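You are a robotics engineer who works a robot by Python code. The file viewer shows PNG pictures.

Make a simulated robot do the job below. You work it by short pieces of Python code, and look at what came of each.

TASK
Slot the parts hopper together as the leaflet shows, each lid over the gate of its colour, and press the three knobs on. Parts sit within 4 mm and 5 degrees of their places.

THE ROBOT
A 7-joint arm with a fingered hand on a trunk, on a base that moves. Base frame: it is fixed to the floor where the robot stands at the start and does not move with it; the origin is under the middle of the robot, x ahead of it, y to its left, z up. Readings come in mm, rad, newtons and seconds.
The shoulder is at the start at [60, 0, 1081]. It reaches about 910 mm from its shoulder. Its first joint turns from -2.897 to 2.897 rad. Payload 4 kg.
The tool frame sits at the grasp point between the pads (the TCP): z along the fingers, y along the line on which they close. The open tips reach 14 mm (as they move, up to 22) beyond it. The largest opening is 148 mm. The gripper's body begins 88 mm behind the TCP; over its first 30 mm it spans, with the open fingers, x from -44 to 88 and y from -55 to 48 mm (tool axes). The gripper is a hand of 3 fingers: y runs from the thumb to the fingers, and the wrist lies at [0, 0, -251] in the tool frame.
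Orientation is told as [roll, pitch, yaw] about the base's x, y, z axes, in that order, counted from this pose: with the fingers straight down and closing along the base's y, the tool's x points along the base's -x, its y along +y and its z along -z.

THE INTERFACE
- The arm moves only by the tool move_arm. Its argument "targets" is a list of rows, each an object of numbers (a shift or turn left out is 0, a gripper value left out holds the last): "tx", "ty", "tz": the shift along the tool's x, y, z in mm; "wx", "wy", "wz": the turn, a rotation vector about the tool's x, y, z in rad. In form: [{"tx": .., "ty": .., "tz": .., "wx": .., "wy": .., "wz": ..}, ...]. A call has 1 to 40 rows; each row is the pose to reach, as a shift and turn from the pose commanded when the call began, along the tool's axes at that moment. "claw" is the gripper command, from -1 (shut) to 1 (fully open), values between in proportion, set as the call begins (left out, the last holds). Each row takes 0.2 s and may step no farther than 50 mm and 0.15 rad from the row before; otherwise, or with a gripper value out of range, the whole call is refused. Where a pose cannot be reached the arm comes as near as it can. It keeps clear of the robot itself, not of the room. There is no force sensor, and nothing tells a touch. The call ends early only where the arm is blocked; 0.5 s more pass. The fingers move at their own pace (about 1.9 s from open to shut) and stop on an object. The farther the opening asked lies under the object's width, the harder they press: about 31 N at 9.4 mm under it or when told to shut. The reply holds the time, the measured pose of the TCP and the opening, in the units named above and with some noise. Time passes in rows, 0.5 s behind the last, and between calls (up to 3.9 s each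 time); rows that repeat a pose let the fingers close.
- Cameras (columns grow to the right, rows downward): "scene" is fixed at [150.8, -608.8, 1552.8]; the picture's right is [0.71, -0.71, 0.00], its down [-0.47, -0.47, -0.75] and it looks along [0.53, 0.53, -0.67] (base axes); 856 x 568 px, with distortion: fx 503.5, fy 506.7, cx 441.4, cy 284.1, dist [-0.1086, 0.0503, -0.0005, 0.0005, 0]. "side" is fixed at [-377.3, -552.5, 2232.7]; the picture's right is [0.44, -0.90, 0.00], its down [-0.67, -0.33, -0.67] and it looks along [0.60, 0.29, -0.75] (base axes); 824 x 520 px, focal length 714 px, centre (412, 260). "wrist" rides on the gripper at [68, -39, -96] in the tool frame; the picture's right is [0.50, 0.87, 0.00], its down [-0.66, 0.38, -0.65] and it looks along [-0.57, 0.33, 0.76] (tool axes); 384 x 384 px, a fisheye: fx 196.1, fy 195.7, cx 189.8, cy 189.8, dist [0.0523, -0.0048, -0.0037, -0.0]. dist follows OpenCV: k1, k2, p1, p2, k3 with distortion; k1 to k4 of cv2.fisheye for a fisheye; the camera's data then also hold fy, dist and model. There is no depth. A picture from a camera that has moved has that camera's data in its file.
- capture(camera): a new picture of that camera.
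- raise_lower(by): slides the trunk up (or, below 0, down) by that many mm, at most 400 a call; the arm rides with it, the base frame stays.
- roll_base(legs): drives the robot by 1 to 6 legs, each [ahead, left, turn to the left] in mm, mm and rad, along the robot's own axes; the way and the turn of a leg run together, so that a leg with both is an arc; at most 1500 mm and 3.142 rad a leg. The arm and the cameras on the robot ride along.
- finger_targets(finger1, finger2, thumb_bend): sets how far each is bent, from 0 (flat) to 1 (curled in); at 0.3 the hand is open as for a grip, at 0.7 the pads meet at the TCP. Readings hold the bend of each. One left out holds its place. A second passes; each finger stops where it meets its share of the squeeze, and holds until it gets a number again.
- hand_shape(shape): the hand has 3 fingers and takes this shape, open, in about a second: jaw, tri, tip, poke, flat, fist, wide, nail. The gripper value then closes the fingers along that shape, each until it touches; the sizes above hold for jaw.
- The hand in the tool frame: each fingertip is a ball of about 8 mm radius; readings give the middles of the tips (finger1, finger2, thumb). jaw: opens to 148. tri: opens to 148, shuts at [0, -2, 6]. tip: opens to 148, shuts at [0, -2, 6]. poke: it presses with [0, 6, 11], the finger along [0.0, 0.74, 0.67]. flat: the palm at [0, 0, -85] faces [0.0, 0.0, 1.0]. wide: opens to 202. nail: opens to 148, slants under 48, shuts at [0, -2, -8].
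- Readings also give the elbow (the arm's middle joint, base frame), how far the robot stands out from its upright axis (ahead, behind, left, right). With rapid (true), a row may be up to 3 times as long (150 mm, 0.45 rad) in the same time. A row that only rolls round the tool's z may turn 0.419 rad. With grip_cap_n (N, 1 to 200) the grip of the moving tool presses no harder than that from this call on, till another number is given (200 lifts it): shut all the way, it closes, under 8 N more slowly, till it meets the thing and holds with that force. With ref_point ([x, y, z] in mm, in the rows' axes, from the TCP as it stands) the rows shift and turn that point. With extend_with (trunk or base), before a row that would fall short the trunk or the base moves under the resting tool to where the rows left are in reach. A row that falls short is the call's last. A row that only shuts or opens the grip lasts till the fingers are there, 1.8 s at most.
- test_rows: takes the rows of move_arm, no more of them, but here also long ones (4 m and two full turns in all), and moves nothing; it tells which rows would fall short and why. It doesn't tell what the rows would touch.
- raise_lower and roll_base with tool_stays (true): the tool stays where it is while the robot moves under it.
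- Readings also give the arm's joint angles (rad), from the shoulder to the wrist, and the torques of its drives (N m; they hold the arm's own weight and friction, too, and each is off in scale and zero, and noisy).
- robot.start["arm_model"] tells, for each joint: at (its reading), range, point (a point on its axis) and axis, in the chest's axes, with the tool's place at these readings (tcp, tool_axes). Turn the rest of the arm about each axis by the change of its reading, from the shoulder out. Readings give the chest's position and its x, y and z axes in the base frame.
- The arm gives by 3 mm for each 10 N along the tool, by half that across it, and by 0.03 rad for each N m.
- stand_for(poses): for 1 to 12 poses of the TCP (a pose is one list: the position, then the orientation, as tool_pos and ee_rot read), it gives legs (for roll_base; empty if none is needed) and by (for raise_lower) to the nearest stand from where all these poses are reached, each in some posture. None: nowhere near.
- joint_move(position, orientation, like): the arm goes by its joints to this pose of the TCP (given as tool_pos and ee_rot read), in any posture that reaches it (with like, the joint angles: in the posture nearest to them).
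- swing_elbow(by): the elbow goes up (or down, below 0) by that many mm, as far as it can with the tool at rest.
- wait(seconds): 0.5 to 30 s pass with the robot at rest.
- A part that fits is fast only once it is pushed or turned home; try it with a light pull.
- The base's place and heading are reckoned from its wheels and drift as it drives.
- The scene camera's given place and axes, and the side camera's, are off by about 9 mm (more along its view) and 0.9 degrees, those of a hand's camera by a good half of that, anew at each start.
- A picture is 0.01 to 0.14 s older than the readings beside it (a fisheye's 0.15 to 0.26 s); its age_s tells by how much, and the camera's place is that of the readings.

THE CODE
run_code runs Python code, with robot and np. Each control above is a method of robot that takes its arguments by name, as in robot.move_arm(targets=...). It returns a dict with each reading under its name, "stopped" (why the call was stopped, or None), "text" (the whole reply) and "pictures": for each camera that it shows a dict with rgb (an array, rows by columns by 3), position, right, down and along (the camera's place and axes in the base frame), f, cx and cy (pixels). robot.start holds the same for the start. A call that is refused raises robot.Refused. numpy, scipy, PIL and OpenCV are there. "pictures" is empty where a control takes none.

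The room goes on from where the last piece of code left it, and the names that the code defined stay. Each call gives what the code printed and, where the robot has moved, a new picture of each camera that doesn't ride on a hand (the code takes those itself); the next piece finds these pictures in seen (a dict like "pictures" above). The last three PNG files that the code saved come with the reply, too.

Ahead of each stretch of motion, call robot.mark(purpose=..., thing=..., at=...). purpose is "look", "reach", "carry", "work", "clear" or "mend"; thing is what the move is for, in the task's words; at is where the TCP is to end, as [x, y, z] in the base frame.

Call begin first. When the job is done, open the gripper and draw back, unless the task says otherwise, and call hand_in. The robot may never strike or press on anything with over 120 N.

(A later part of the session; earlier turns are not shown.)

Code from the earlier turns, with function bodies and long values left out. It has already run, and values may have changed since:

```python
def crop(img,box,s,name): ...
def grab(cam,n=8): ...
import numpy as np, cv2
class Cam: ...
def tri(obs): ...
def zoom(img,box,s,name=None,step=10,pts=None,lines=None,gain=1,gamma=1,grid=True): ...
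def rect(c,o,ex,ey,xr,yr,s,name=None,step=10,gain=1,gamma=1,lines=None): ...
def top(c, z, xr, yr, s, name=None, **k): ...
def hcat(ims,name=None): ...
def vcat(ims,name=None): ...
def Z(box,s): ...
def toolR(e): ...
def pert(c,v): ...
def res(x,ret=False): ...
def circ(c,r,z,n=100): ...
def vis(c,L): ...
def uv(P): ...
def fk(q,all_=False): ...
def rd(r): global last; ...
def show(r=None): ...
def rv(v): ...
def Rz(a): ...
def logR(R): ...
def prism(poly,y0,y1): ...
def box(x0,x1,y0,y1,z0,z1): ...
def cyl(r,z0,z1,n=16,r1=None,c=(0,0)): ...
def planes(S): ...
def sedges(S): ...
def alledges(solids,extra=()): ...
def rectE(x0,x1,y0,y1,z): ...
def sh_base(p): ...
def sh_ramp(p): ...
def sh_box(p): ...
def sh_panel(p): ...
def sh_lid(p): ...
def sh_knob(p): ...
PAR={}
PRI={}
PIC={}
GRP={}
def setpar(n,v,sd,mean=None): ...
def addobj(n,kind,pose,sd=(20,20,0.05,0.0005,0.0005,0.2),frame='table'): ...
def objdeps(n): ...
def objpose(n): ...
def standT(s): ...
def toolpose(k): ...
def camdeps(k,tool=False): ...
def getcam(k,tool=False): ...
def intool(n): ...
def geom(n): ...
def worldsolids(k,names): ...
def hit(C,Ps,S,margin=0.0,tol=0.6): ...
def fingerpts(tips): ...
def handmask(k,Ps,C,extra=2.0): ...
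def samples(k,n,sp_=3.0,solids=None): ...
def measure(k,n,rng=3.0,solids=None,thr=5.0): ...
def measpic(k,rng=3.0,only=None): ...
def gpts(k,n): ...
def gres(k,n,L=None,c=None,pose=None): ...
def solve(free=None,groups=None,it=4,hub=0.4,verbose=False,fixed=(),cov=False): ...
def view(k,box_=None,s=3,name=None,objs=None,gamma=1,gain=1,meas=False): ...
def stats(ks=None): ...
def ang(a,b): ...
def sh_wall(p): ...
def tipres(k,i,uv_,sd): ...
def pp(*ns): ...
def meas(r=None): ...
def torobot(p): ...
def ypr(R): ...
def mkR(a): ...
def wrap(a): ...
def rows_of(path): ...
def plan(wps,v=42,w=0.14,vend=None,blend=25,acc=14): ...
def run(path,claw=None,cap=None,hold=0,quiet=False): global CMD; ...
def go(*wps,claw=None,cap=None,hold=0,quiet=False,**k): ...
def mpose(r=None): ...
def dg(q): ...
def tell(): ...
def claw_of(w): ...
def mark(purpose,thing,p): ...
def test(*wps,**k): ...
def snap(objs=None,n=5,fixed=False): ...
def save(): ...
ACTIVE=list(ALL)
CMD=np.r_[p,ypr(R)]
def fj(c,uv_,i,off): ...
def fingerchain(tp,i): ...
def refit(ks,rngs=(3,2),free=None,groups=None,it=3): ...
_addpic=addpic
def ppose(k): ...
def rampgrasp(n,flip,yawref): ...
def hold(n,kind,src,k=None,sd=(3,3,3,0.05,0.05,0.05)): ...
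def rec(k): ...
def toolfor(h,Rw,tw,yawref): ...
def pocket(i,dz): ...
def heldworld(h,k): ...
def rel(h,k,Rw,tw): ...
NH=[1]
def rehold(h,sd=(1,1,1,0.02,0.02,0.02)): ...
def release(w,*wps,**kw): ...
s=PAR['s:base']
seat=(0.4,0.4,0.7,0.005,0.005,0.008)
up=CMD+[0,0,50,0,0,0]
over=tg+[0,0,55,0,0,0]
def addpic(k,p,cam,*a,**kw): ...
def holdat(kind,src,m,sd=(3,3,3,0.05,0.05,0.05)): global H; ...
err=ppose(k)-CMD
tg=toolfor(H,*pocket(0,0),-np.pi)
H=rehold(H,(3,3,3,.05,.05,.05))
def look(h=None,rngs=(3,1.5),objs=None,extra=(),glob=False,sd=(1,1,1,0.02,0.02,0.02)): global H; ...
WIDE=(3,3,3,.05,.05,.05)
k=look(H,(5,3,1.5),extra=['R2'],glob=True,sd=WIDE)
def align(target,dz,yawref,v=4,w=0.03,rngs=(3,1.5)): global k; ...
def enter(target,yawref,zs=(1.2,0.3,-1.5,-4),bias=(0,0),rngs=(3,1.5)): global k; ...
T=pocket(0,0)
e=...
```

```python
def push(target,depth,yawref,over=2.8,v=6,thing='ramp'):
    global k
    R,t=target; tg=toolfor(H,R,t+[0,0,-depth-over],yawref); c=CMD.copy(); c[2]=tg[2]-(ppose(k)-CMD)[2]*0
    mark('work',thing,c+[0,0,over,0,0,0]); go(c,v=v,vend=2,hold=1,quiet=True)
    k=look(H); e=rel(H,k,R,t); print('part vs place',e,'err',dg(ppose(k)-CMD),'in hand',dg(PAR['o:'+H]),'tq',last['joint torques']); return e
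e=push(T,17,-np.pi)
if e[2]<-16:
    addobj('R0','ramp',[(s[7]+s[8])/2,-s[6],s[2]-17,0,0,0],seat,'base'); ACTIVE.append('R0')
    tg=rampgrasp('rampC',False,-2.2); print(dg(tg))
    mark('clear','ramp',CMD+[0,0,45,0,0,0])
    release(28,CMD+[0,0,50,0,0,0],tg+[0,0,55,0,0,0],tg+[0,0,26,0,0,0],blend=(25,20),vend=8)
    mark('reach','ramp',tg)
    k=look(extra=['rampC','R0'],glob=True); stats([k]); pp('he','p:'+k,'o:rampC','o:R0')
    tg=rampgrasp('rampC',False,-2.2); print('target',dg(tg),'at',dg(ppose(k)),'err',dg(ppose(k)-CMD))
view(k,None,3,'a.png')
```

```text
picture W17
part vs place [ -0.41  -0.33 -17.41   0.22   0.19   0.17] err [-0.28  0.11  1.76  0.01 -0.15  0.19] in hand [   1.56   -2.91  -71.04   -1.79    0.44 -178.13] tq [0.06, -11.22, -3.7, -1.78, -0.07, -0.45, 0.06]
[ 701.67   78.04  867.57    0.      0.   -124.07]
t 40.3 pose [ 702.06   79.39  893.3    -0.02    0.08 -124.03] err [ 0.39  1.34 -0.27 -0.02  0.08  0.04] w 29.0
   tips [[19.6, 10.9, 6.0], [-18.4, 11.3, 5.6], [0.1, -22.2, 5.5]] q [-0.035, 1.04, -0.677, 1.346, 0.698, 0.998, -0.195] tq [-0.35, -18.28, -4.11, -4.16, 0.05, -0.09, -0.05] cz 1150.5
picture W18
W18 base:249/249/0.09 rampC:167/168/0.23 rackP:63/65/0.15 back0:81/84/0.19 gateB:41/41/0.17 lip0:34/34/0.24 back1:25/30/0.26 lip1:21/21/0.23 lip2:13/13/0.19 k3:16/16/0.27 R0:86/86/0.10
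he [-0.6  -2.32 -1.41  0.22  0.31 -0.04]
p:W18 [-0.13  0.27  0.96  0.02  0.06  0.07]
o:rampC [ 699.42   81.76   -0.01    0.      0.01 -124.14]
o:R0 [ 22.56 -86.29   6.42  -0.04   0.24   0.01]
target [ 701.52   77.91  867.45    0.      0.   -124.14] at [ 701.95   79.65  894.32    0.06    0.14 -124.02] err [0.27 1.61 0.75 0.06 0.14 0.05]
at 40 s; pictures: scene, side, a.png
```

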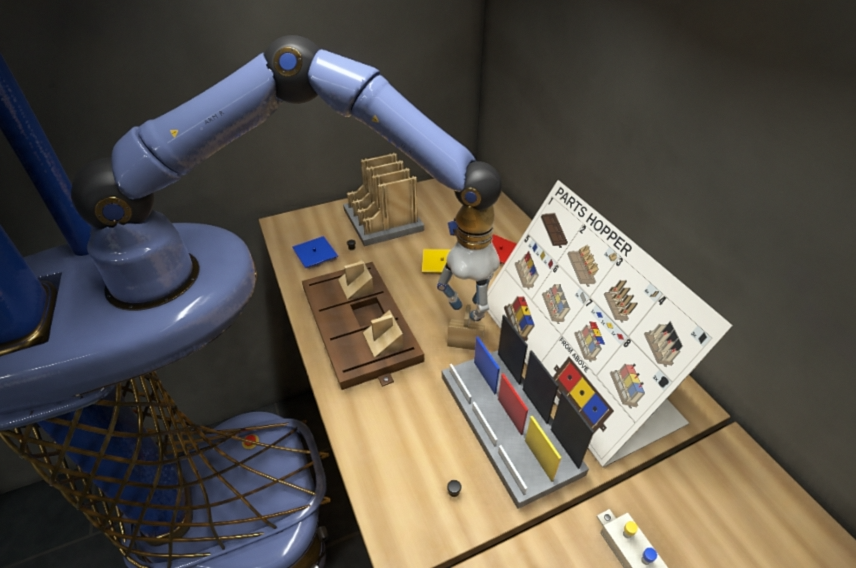

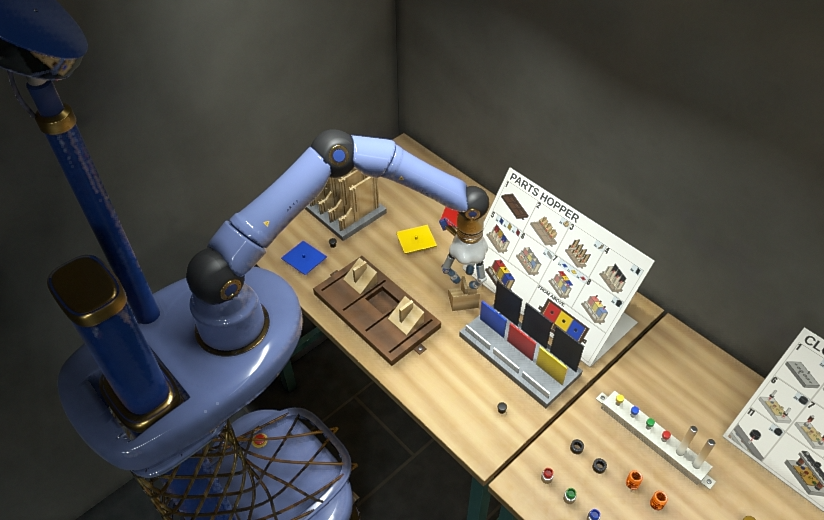

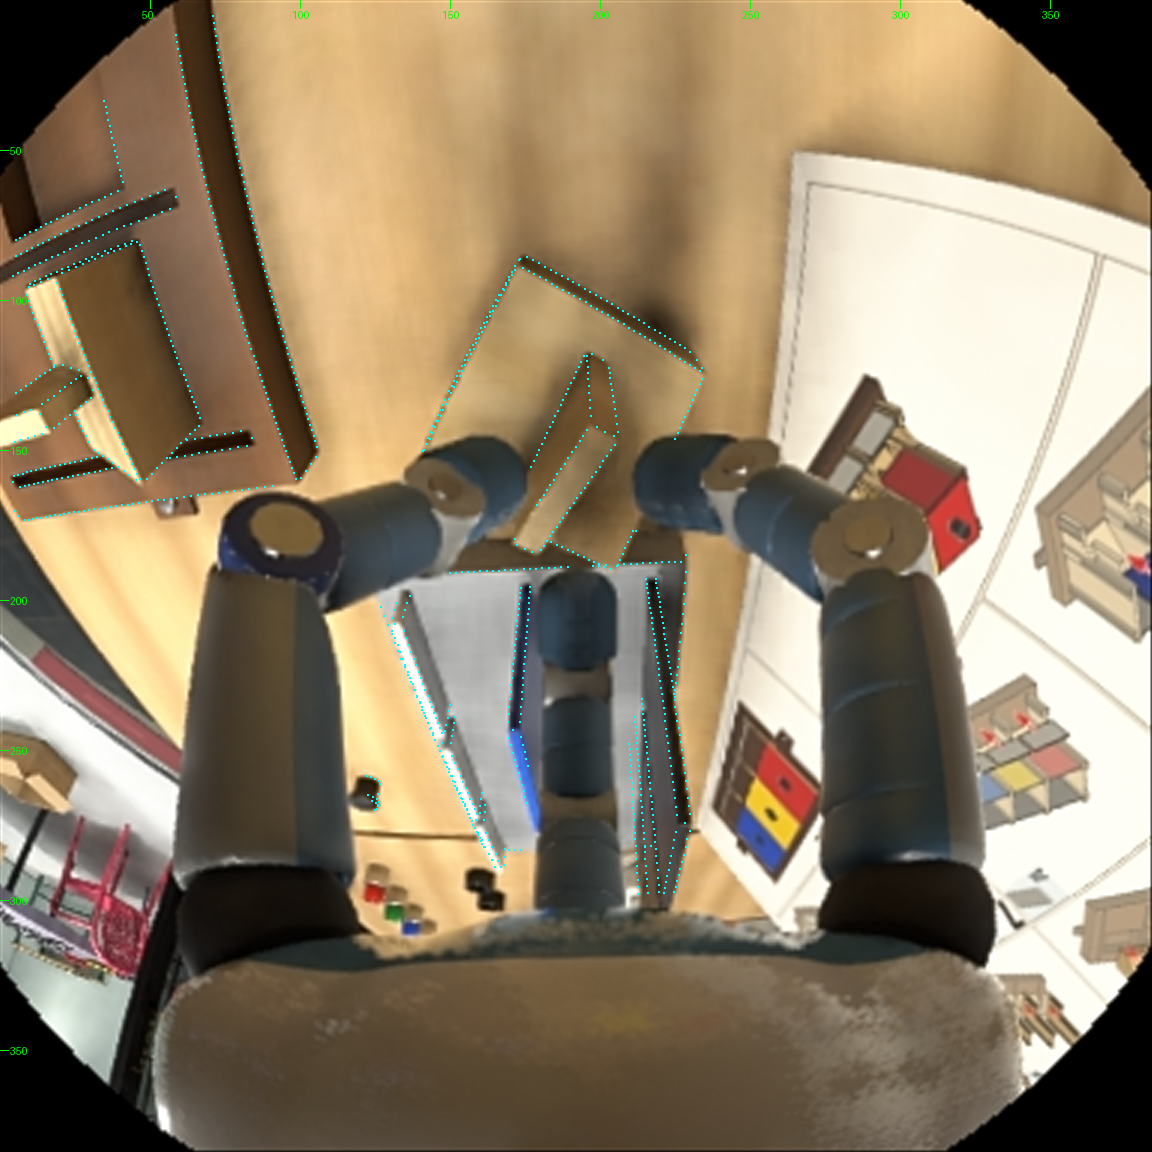

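```python
err=ppose(k)-CMD
go(tg-err,v=15,quiet=True)
run([CMD.copy()],claw=-1,cap=25)
holdat('ramp','rampC',tg); PAR['o:'+H][2]+=0.5
T=pocket(1,0); tg=toolfor(H,*T,0)
mark('carry','ramp',tg-[0,0,17,0,0,0])
a=CMD+[-5,10,85,0,0,0]; b=tg+[0,0,68,0,0,0]
go(a,b,tg+[0,0,6,0,0,0],hold=1,blend=(40,12),vend=6)
k=look(H,(5,3,1.5),glob=True,sd=WIDE); stats([k]); pp('he','o:'+H,'p:'+k); print('ramp vs pocket',rel(H,k,*T),'err',dg(ppose(k)-CMD))
view(k,None,3,'a.png',gamma=0.8)
```

```text
t 42.5 pose [ 700.65   75.75  867.9     0.03    0.05 -124.03] err [-0.59 -0.55  1.2   0.09  0.18  0.16] w 9.7
   tips [[6.2, 4.5, 6.5], [-11.7, 7.1, 6.1], [0.0, -16.3, 5.6]] q [-0.026, 1.093, -0.675, 1.339, 0.74, 0.965, -0.222] tq [0.11, -17.79, -4.25, -3.82, -0.08, 0.05, -0.01] cz 1150.6
t 47.2 pose [541.07 212.9  896.2   -0.06   0.06  -0.1 ] err [-0.73 -0.11 -0.17 -0.08  0.14 -0.01] w 10.5
   tips [[3.9, 3.8, 3.7], [-6.1, 4.0, 3.3], [0.4, -13.2, 4.8]] q [-0.017, 0.532, -0.225, 2.182, 0.262, 0.456, -1.993] tq [0.22, -12.84, -0.92, -3.29, -0.04, -0.13, -0.02] cz 1150.3
picture W19
W19 base:497/498/0.09 rackW:36/36/0.09 rackP:57/57/0.14 back0:5/6/0.37 gateB:3/3/0.29 wall0:32/32/0.48 wall3:19/19/0.42 lidB:75/75/0.18 lidY:30/30/0.45 lidR:36/36/0.24 k1:7/7/0.19 R2:40/42/0.15 R0:179/179/0.11 h13:179/184/0.14
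he [-0.67 -2.38 -1.43  0.21  0.29 -0.05]
o:h13 [ -2.4   -3.34 -69.77   1.06  -0.21  -1.6 ]
p:W19 [ 0.41 -0.52 -0.2   0.01  0.03 -0.06]
ramp vs pocket [-0.83 -0.13  7.19  0.96 -0.08 -1.68] err [-0.17 -0.57 -0.3  -0.1   0.22 -0.08]
at 47 s; pictures: scene, side, a.png
```

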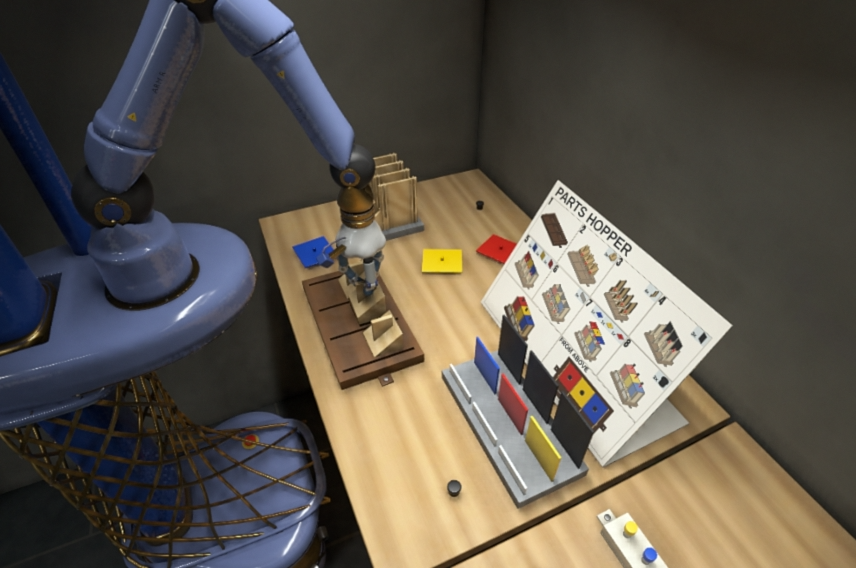

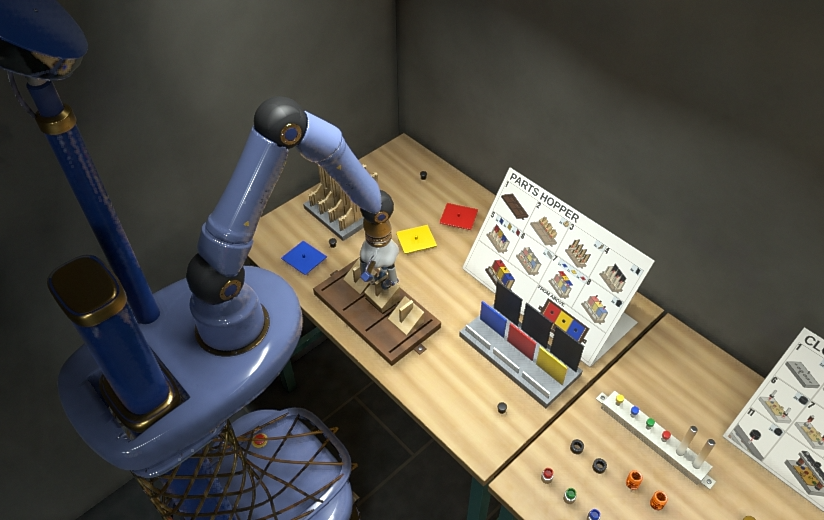

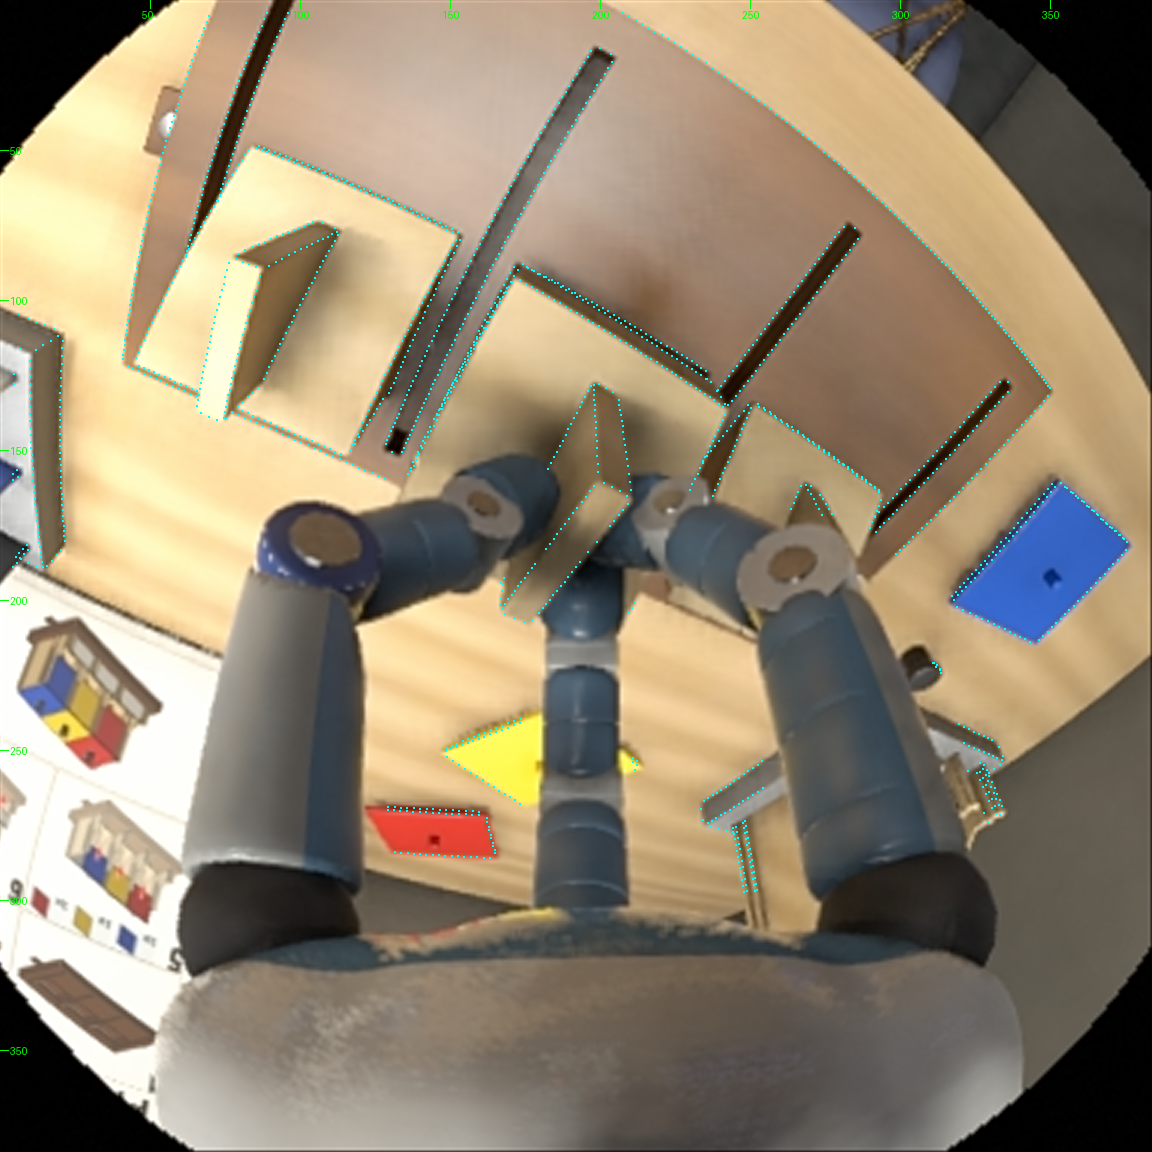

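```python
T=pocket(1,0)
e=align(T,2.0,0)
if np.abs(e[:2]).max()<1.2 and np.abs(e[3:]).max()<0.7:
    e=enter(T,0)
    if e[2]<-2.5: e=push(T,17,0)
view(k,(120,70,270,230),7,'a.png',gamma=0.8)
```

```text
picture W20
part vs place [ 0.39  0.26  3.19  0.2  -0.25 -0.12] err [-0.16 -0.61  1.06  0.08 -0.04 -0.14] in hand [ -2.32  -3.27 -69.92   1.08  -0.21  -1.66]
picture W21
part vs place [ 0.46  0.03 -5.43 -0.01 -0.29  0.07] err [ 0.05 -0.48 -0.56  0.12 -0.3  -0.11] in hand [ -2.4   -3.42 -69.7    1.02  -0.24  -1.63] tq [0.2, -12.4, -0.67, -3.01, -0.02, -0.12, -0.01]
picture W22
part vs place [  0.69   0.31 -17.27  -0.02  -0.37   0.11] err [ 0.14 -0.28  2.39  0.15 -0.29 -0.07] in hand [ -2.23  -3.36 -69.54   1.    -0.33  -1.62] tq [0.46, -10.89, -0.97, -1.78, -0.1, -0.18, -0.03]
at 50 s; pictures: scene, side, a.png
```

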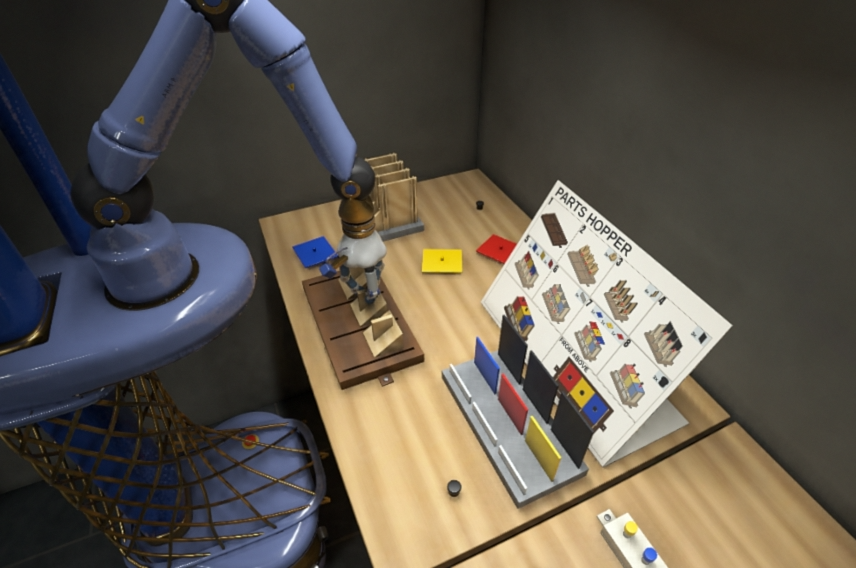

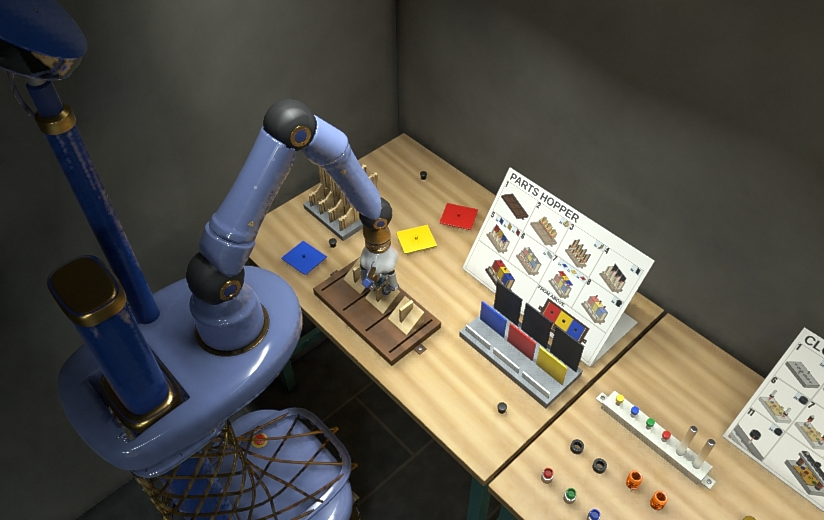

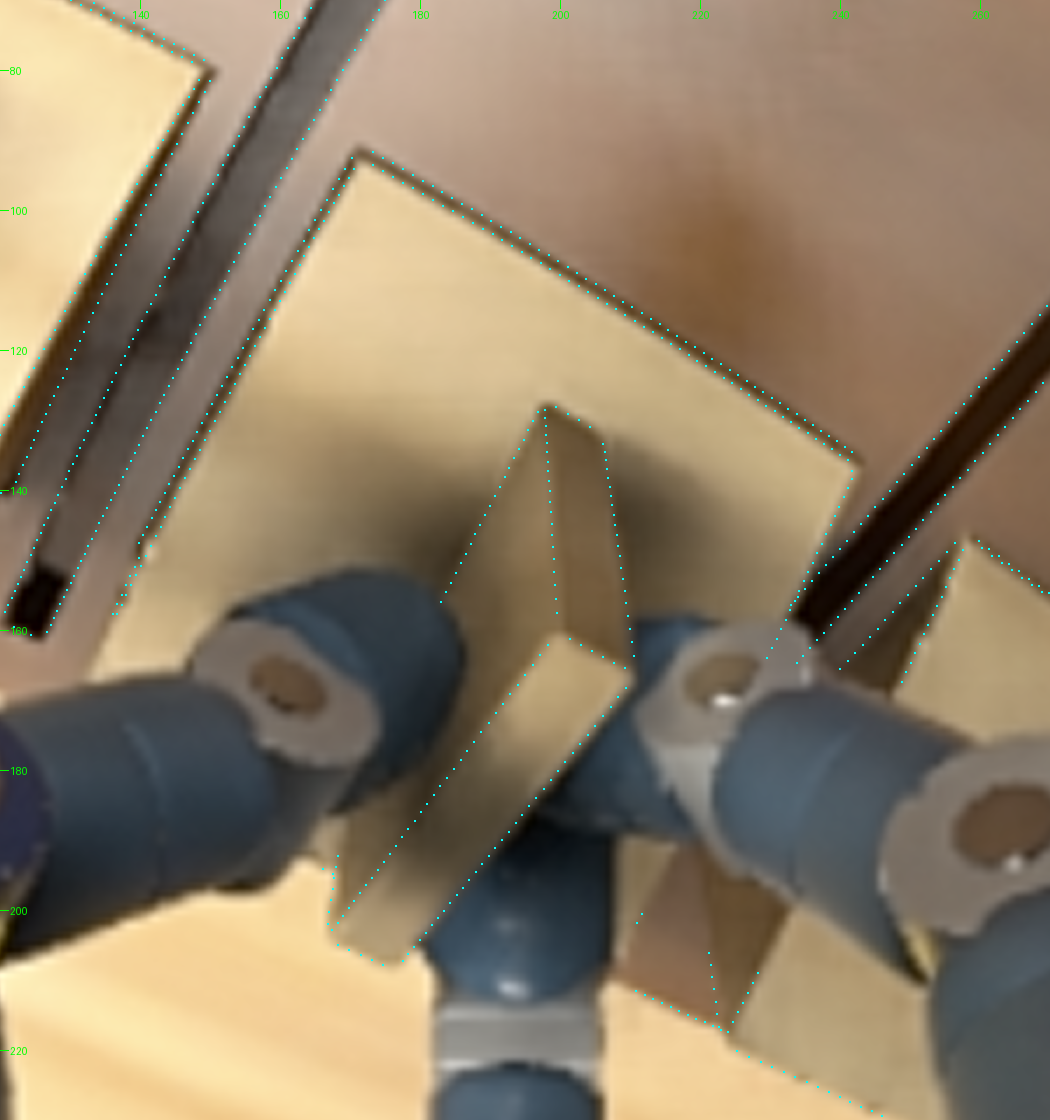

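```python
s=PAR['s:base']
addobj('R1','ramp',[(s[7]+s[8])/2,0,s[2]-17,0,0,0],seat,'base'); ACTIVE.append('R1')
def wallgrasp(n,gx=16,depth=5.5):
    R,t=objpose(n); yaw=ypr(R)[2]; g=t+R@[gx,0,0]+Rz(yaw)@[0,3.7,0]; return np.r_[g[0],g[1],t[2]-depth,0,0,yaw]
tg=wallgrasp('wall0'); print(dg(tg))
test(CMD+[0,0,70,0,0,0],tg+[-20,-30,60,0,0,0],tg+[0,0,32,0,0,0])
mark('clear','ramp',CMD+[0,0,45,0,0,0])
release(27,CMD+[0,0,75,0,0,0],tg+[-10,-15,62,0,0,0],tg+[0,0,32,0,0,0],blend=(45,20),vend=8)
mark('reach','wall',tg)
WALLS=['wall%d'%i for i in range(4)]
k=look(objs=[n for n in ACTIVE if n not in WALLS],glob=True); PIC[k]['objs']+=WALLS; pp('he','p:'+k,'o:rackW','s:rackW')
view(k,None,3,'a.png'); zoom(PIC[k]['c0'].imgf,(130,40,330,240),6,'b.png')
```

```text
[701.47 476.27 933.16   0.     0.    -0.14]
12 rows: every row is in reach
fingertips at the last pose, as now bent (base frame): [[823.0, 204.0, 961.0], [832.0, 200.0, 962.0], [820.0, 186.0, 960.0]]
t 54.3 pose [700.02 473.51 965.    -0.06   0.    -0.21] err [-1.45 -2.76 -0.16 -0.06  0.   -0.07] w 27.5
   tips [[18.8, 10.8, 6.1], [-18.6, 10.7, 6.0], [-0.4, -22.1, 5.8]] q [-0.515, 0.803, -0.248, 1.354, 0.209, 1.011, -1.349] tq [0.43, -17.69, -1.18, -5.33, 0.02, -0.07, -0.05] cz 1150.1
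picture W23
he [-0.45 -2.43 -1.56  0.22  0.29 -0.03]
p:W23 [-0.39 -0.51  0.38 -0.02  0.01 -0.  ]
o:rackW [687.62 539.09  -0.     0.     0.     0.01]
s:rackW [159.8  177.35  18.38]
at 54 s; pictures: scene, side, a.png, b.png
```

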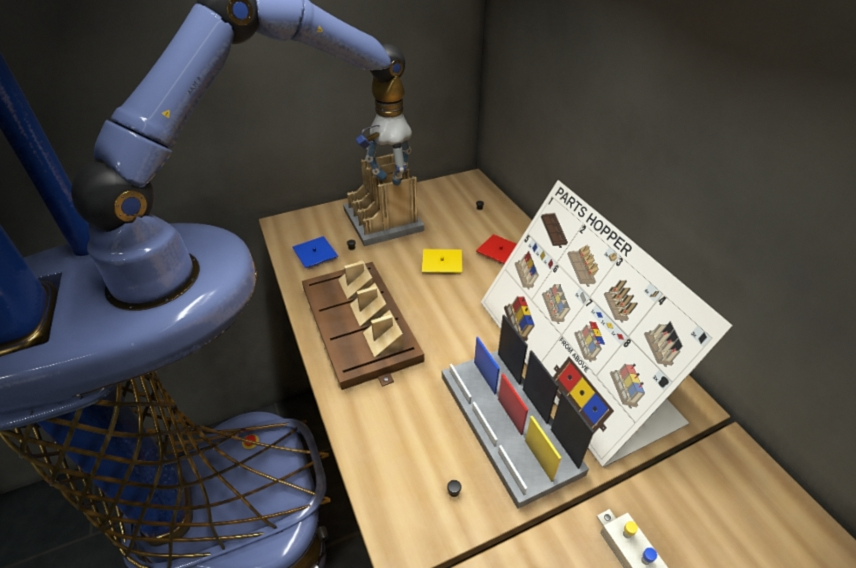

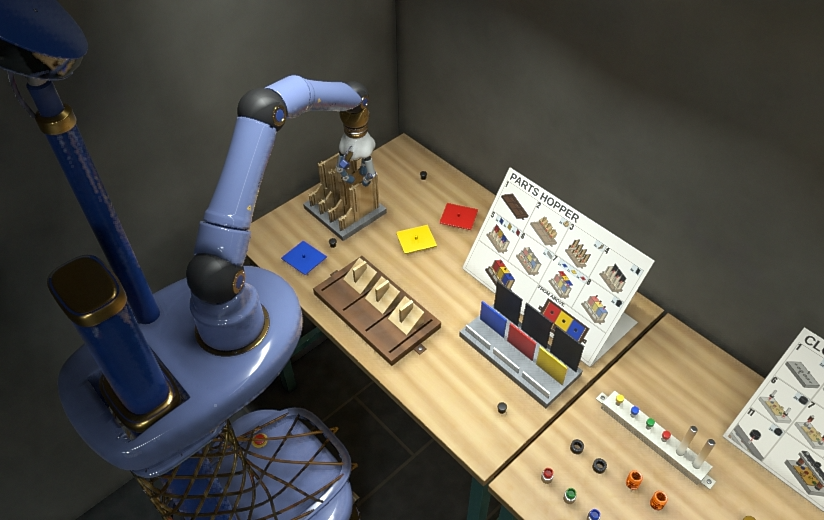

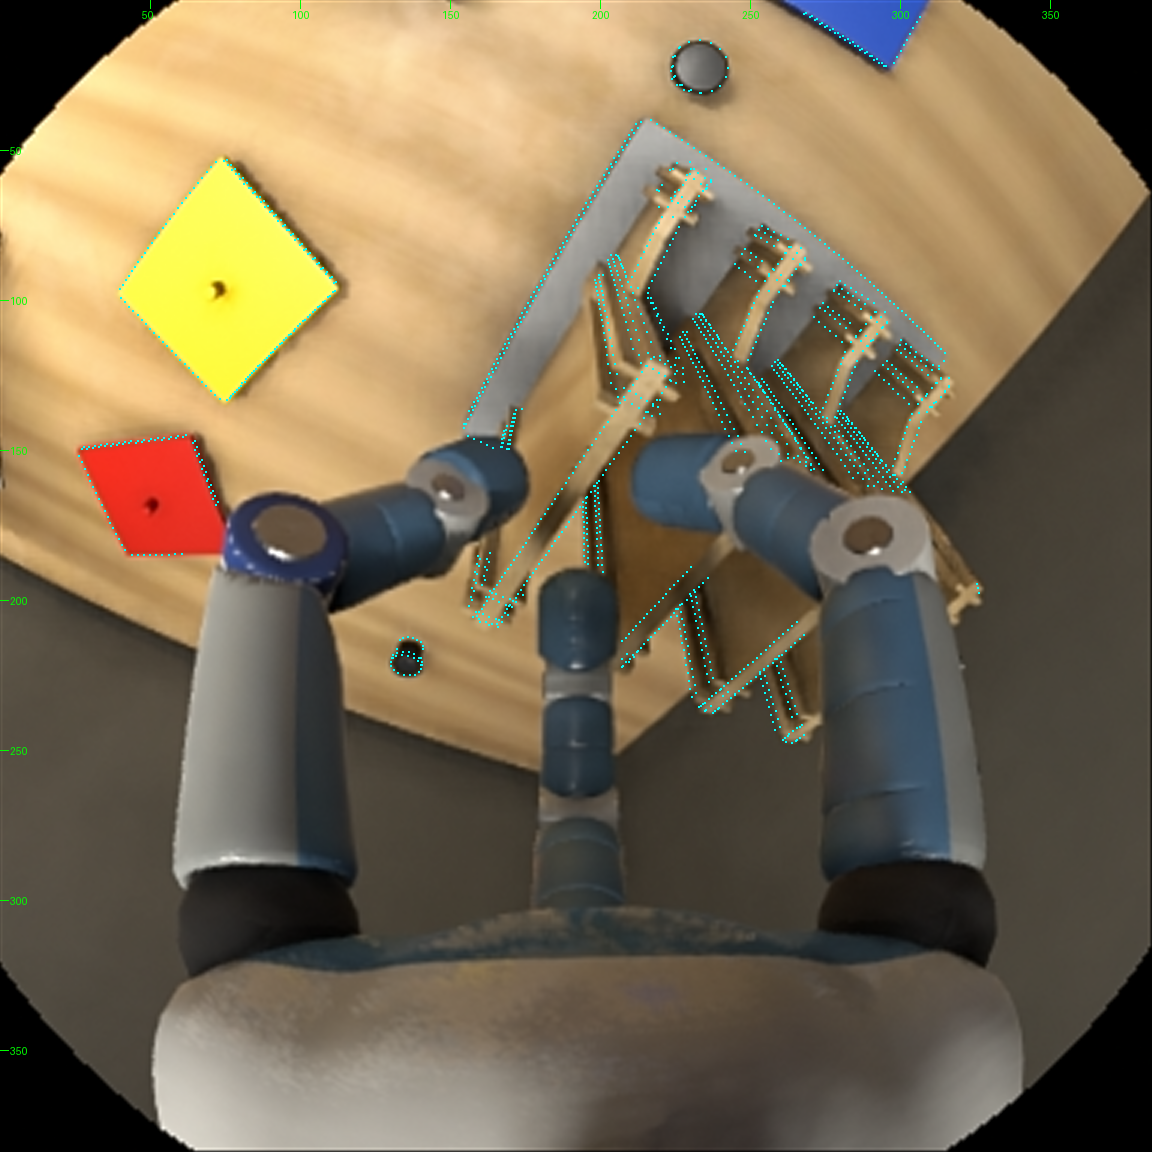

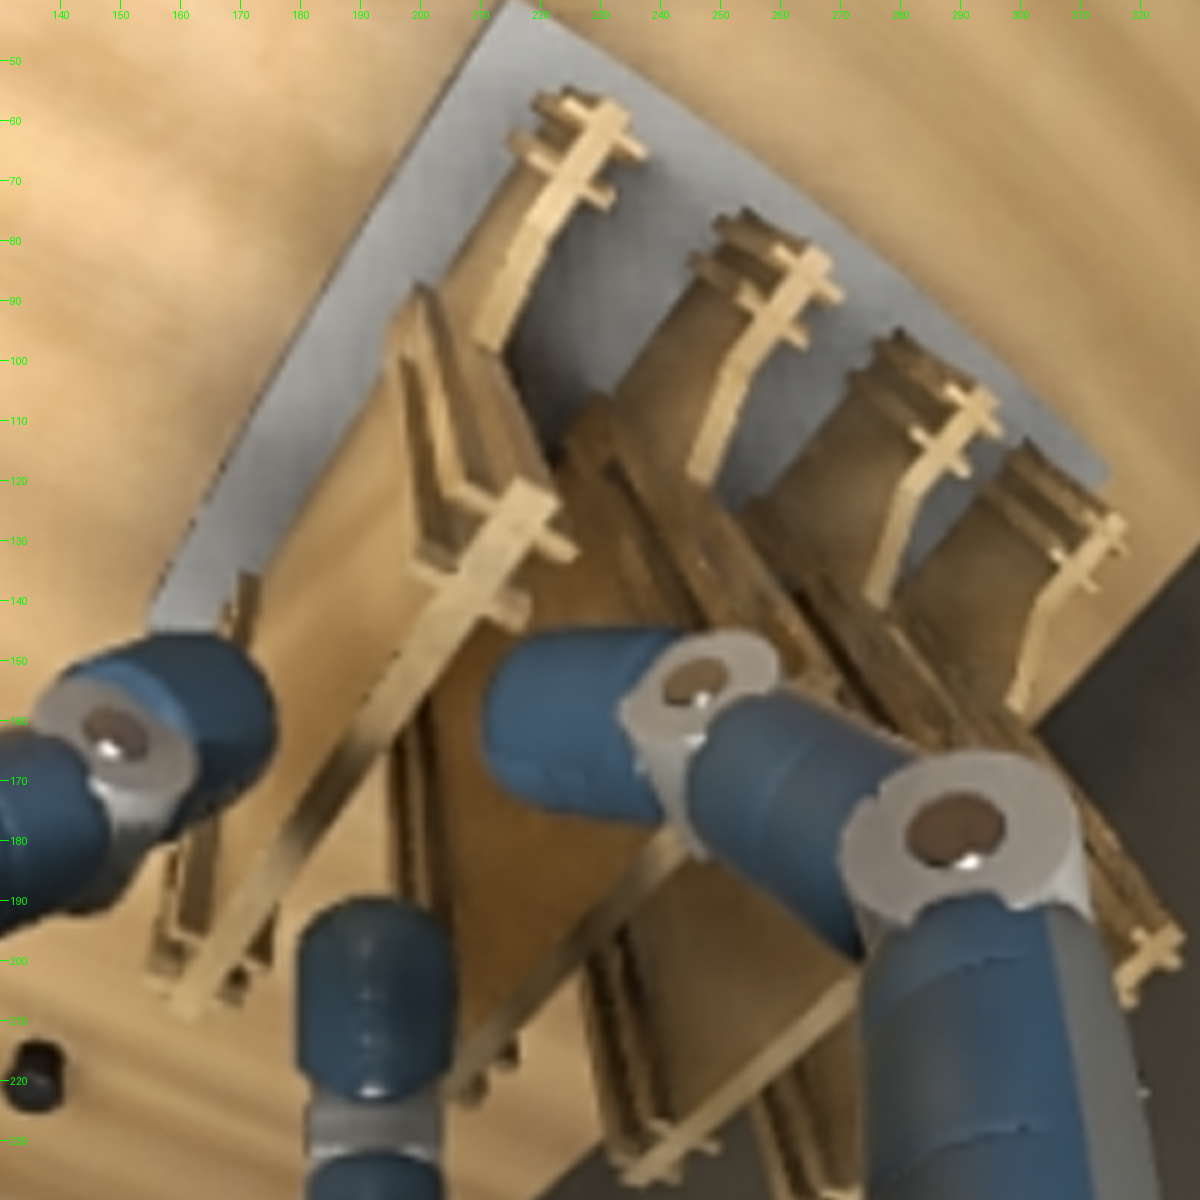

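```python
c=getcam(k); R,t=objpose('wall0'); print(t, PAR['s:wall'])
a=rect(c,t,R[:,0],R[:,1],(-35,80),(20,-20),12,step=5,gamma=0.8)
b=rect(c,t+[0,0,-86.7],R[:,0],R[:,1],(-80,35),(65,-15),12,step=5,gamma=0.8)
vcat([a,b],'a.png')
a=rect(getcam('S1'),t+[0,-2.5,0],R[:,0],R[:,2],(-80,80),(10,-150),5,step=10,gamma=0.8)
b=rect(getcam('W1'),t+[0,-2.5,0],R[:,0],R[:,2],(-80,80),(10,-150),5,step=10,gamma=0.8)
hcat([a,b],'b.png')
a=rect(getcam('W22'),t+[0,-2.5,0],R[:,0],R[:,2],(-80,80),(10,-150),5,step=10,gamma=0.8)
b=rect(c,t+[0,-6.5,0],R[:,0],R[:,2],(-80,80),(10,-150),5,step=10,gamma=0.8)
hcat([a,b],'c.png')
```

```text
[685.81 473.25 938.6 ] [140.3    6.73 141.   -25.05  85.42 -50.38  69.22   2.74   2.53   7.13 -61.5  -18.02  63.15 124.  ]
at 54 s; pictures: a.png, b.png, c.png
```

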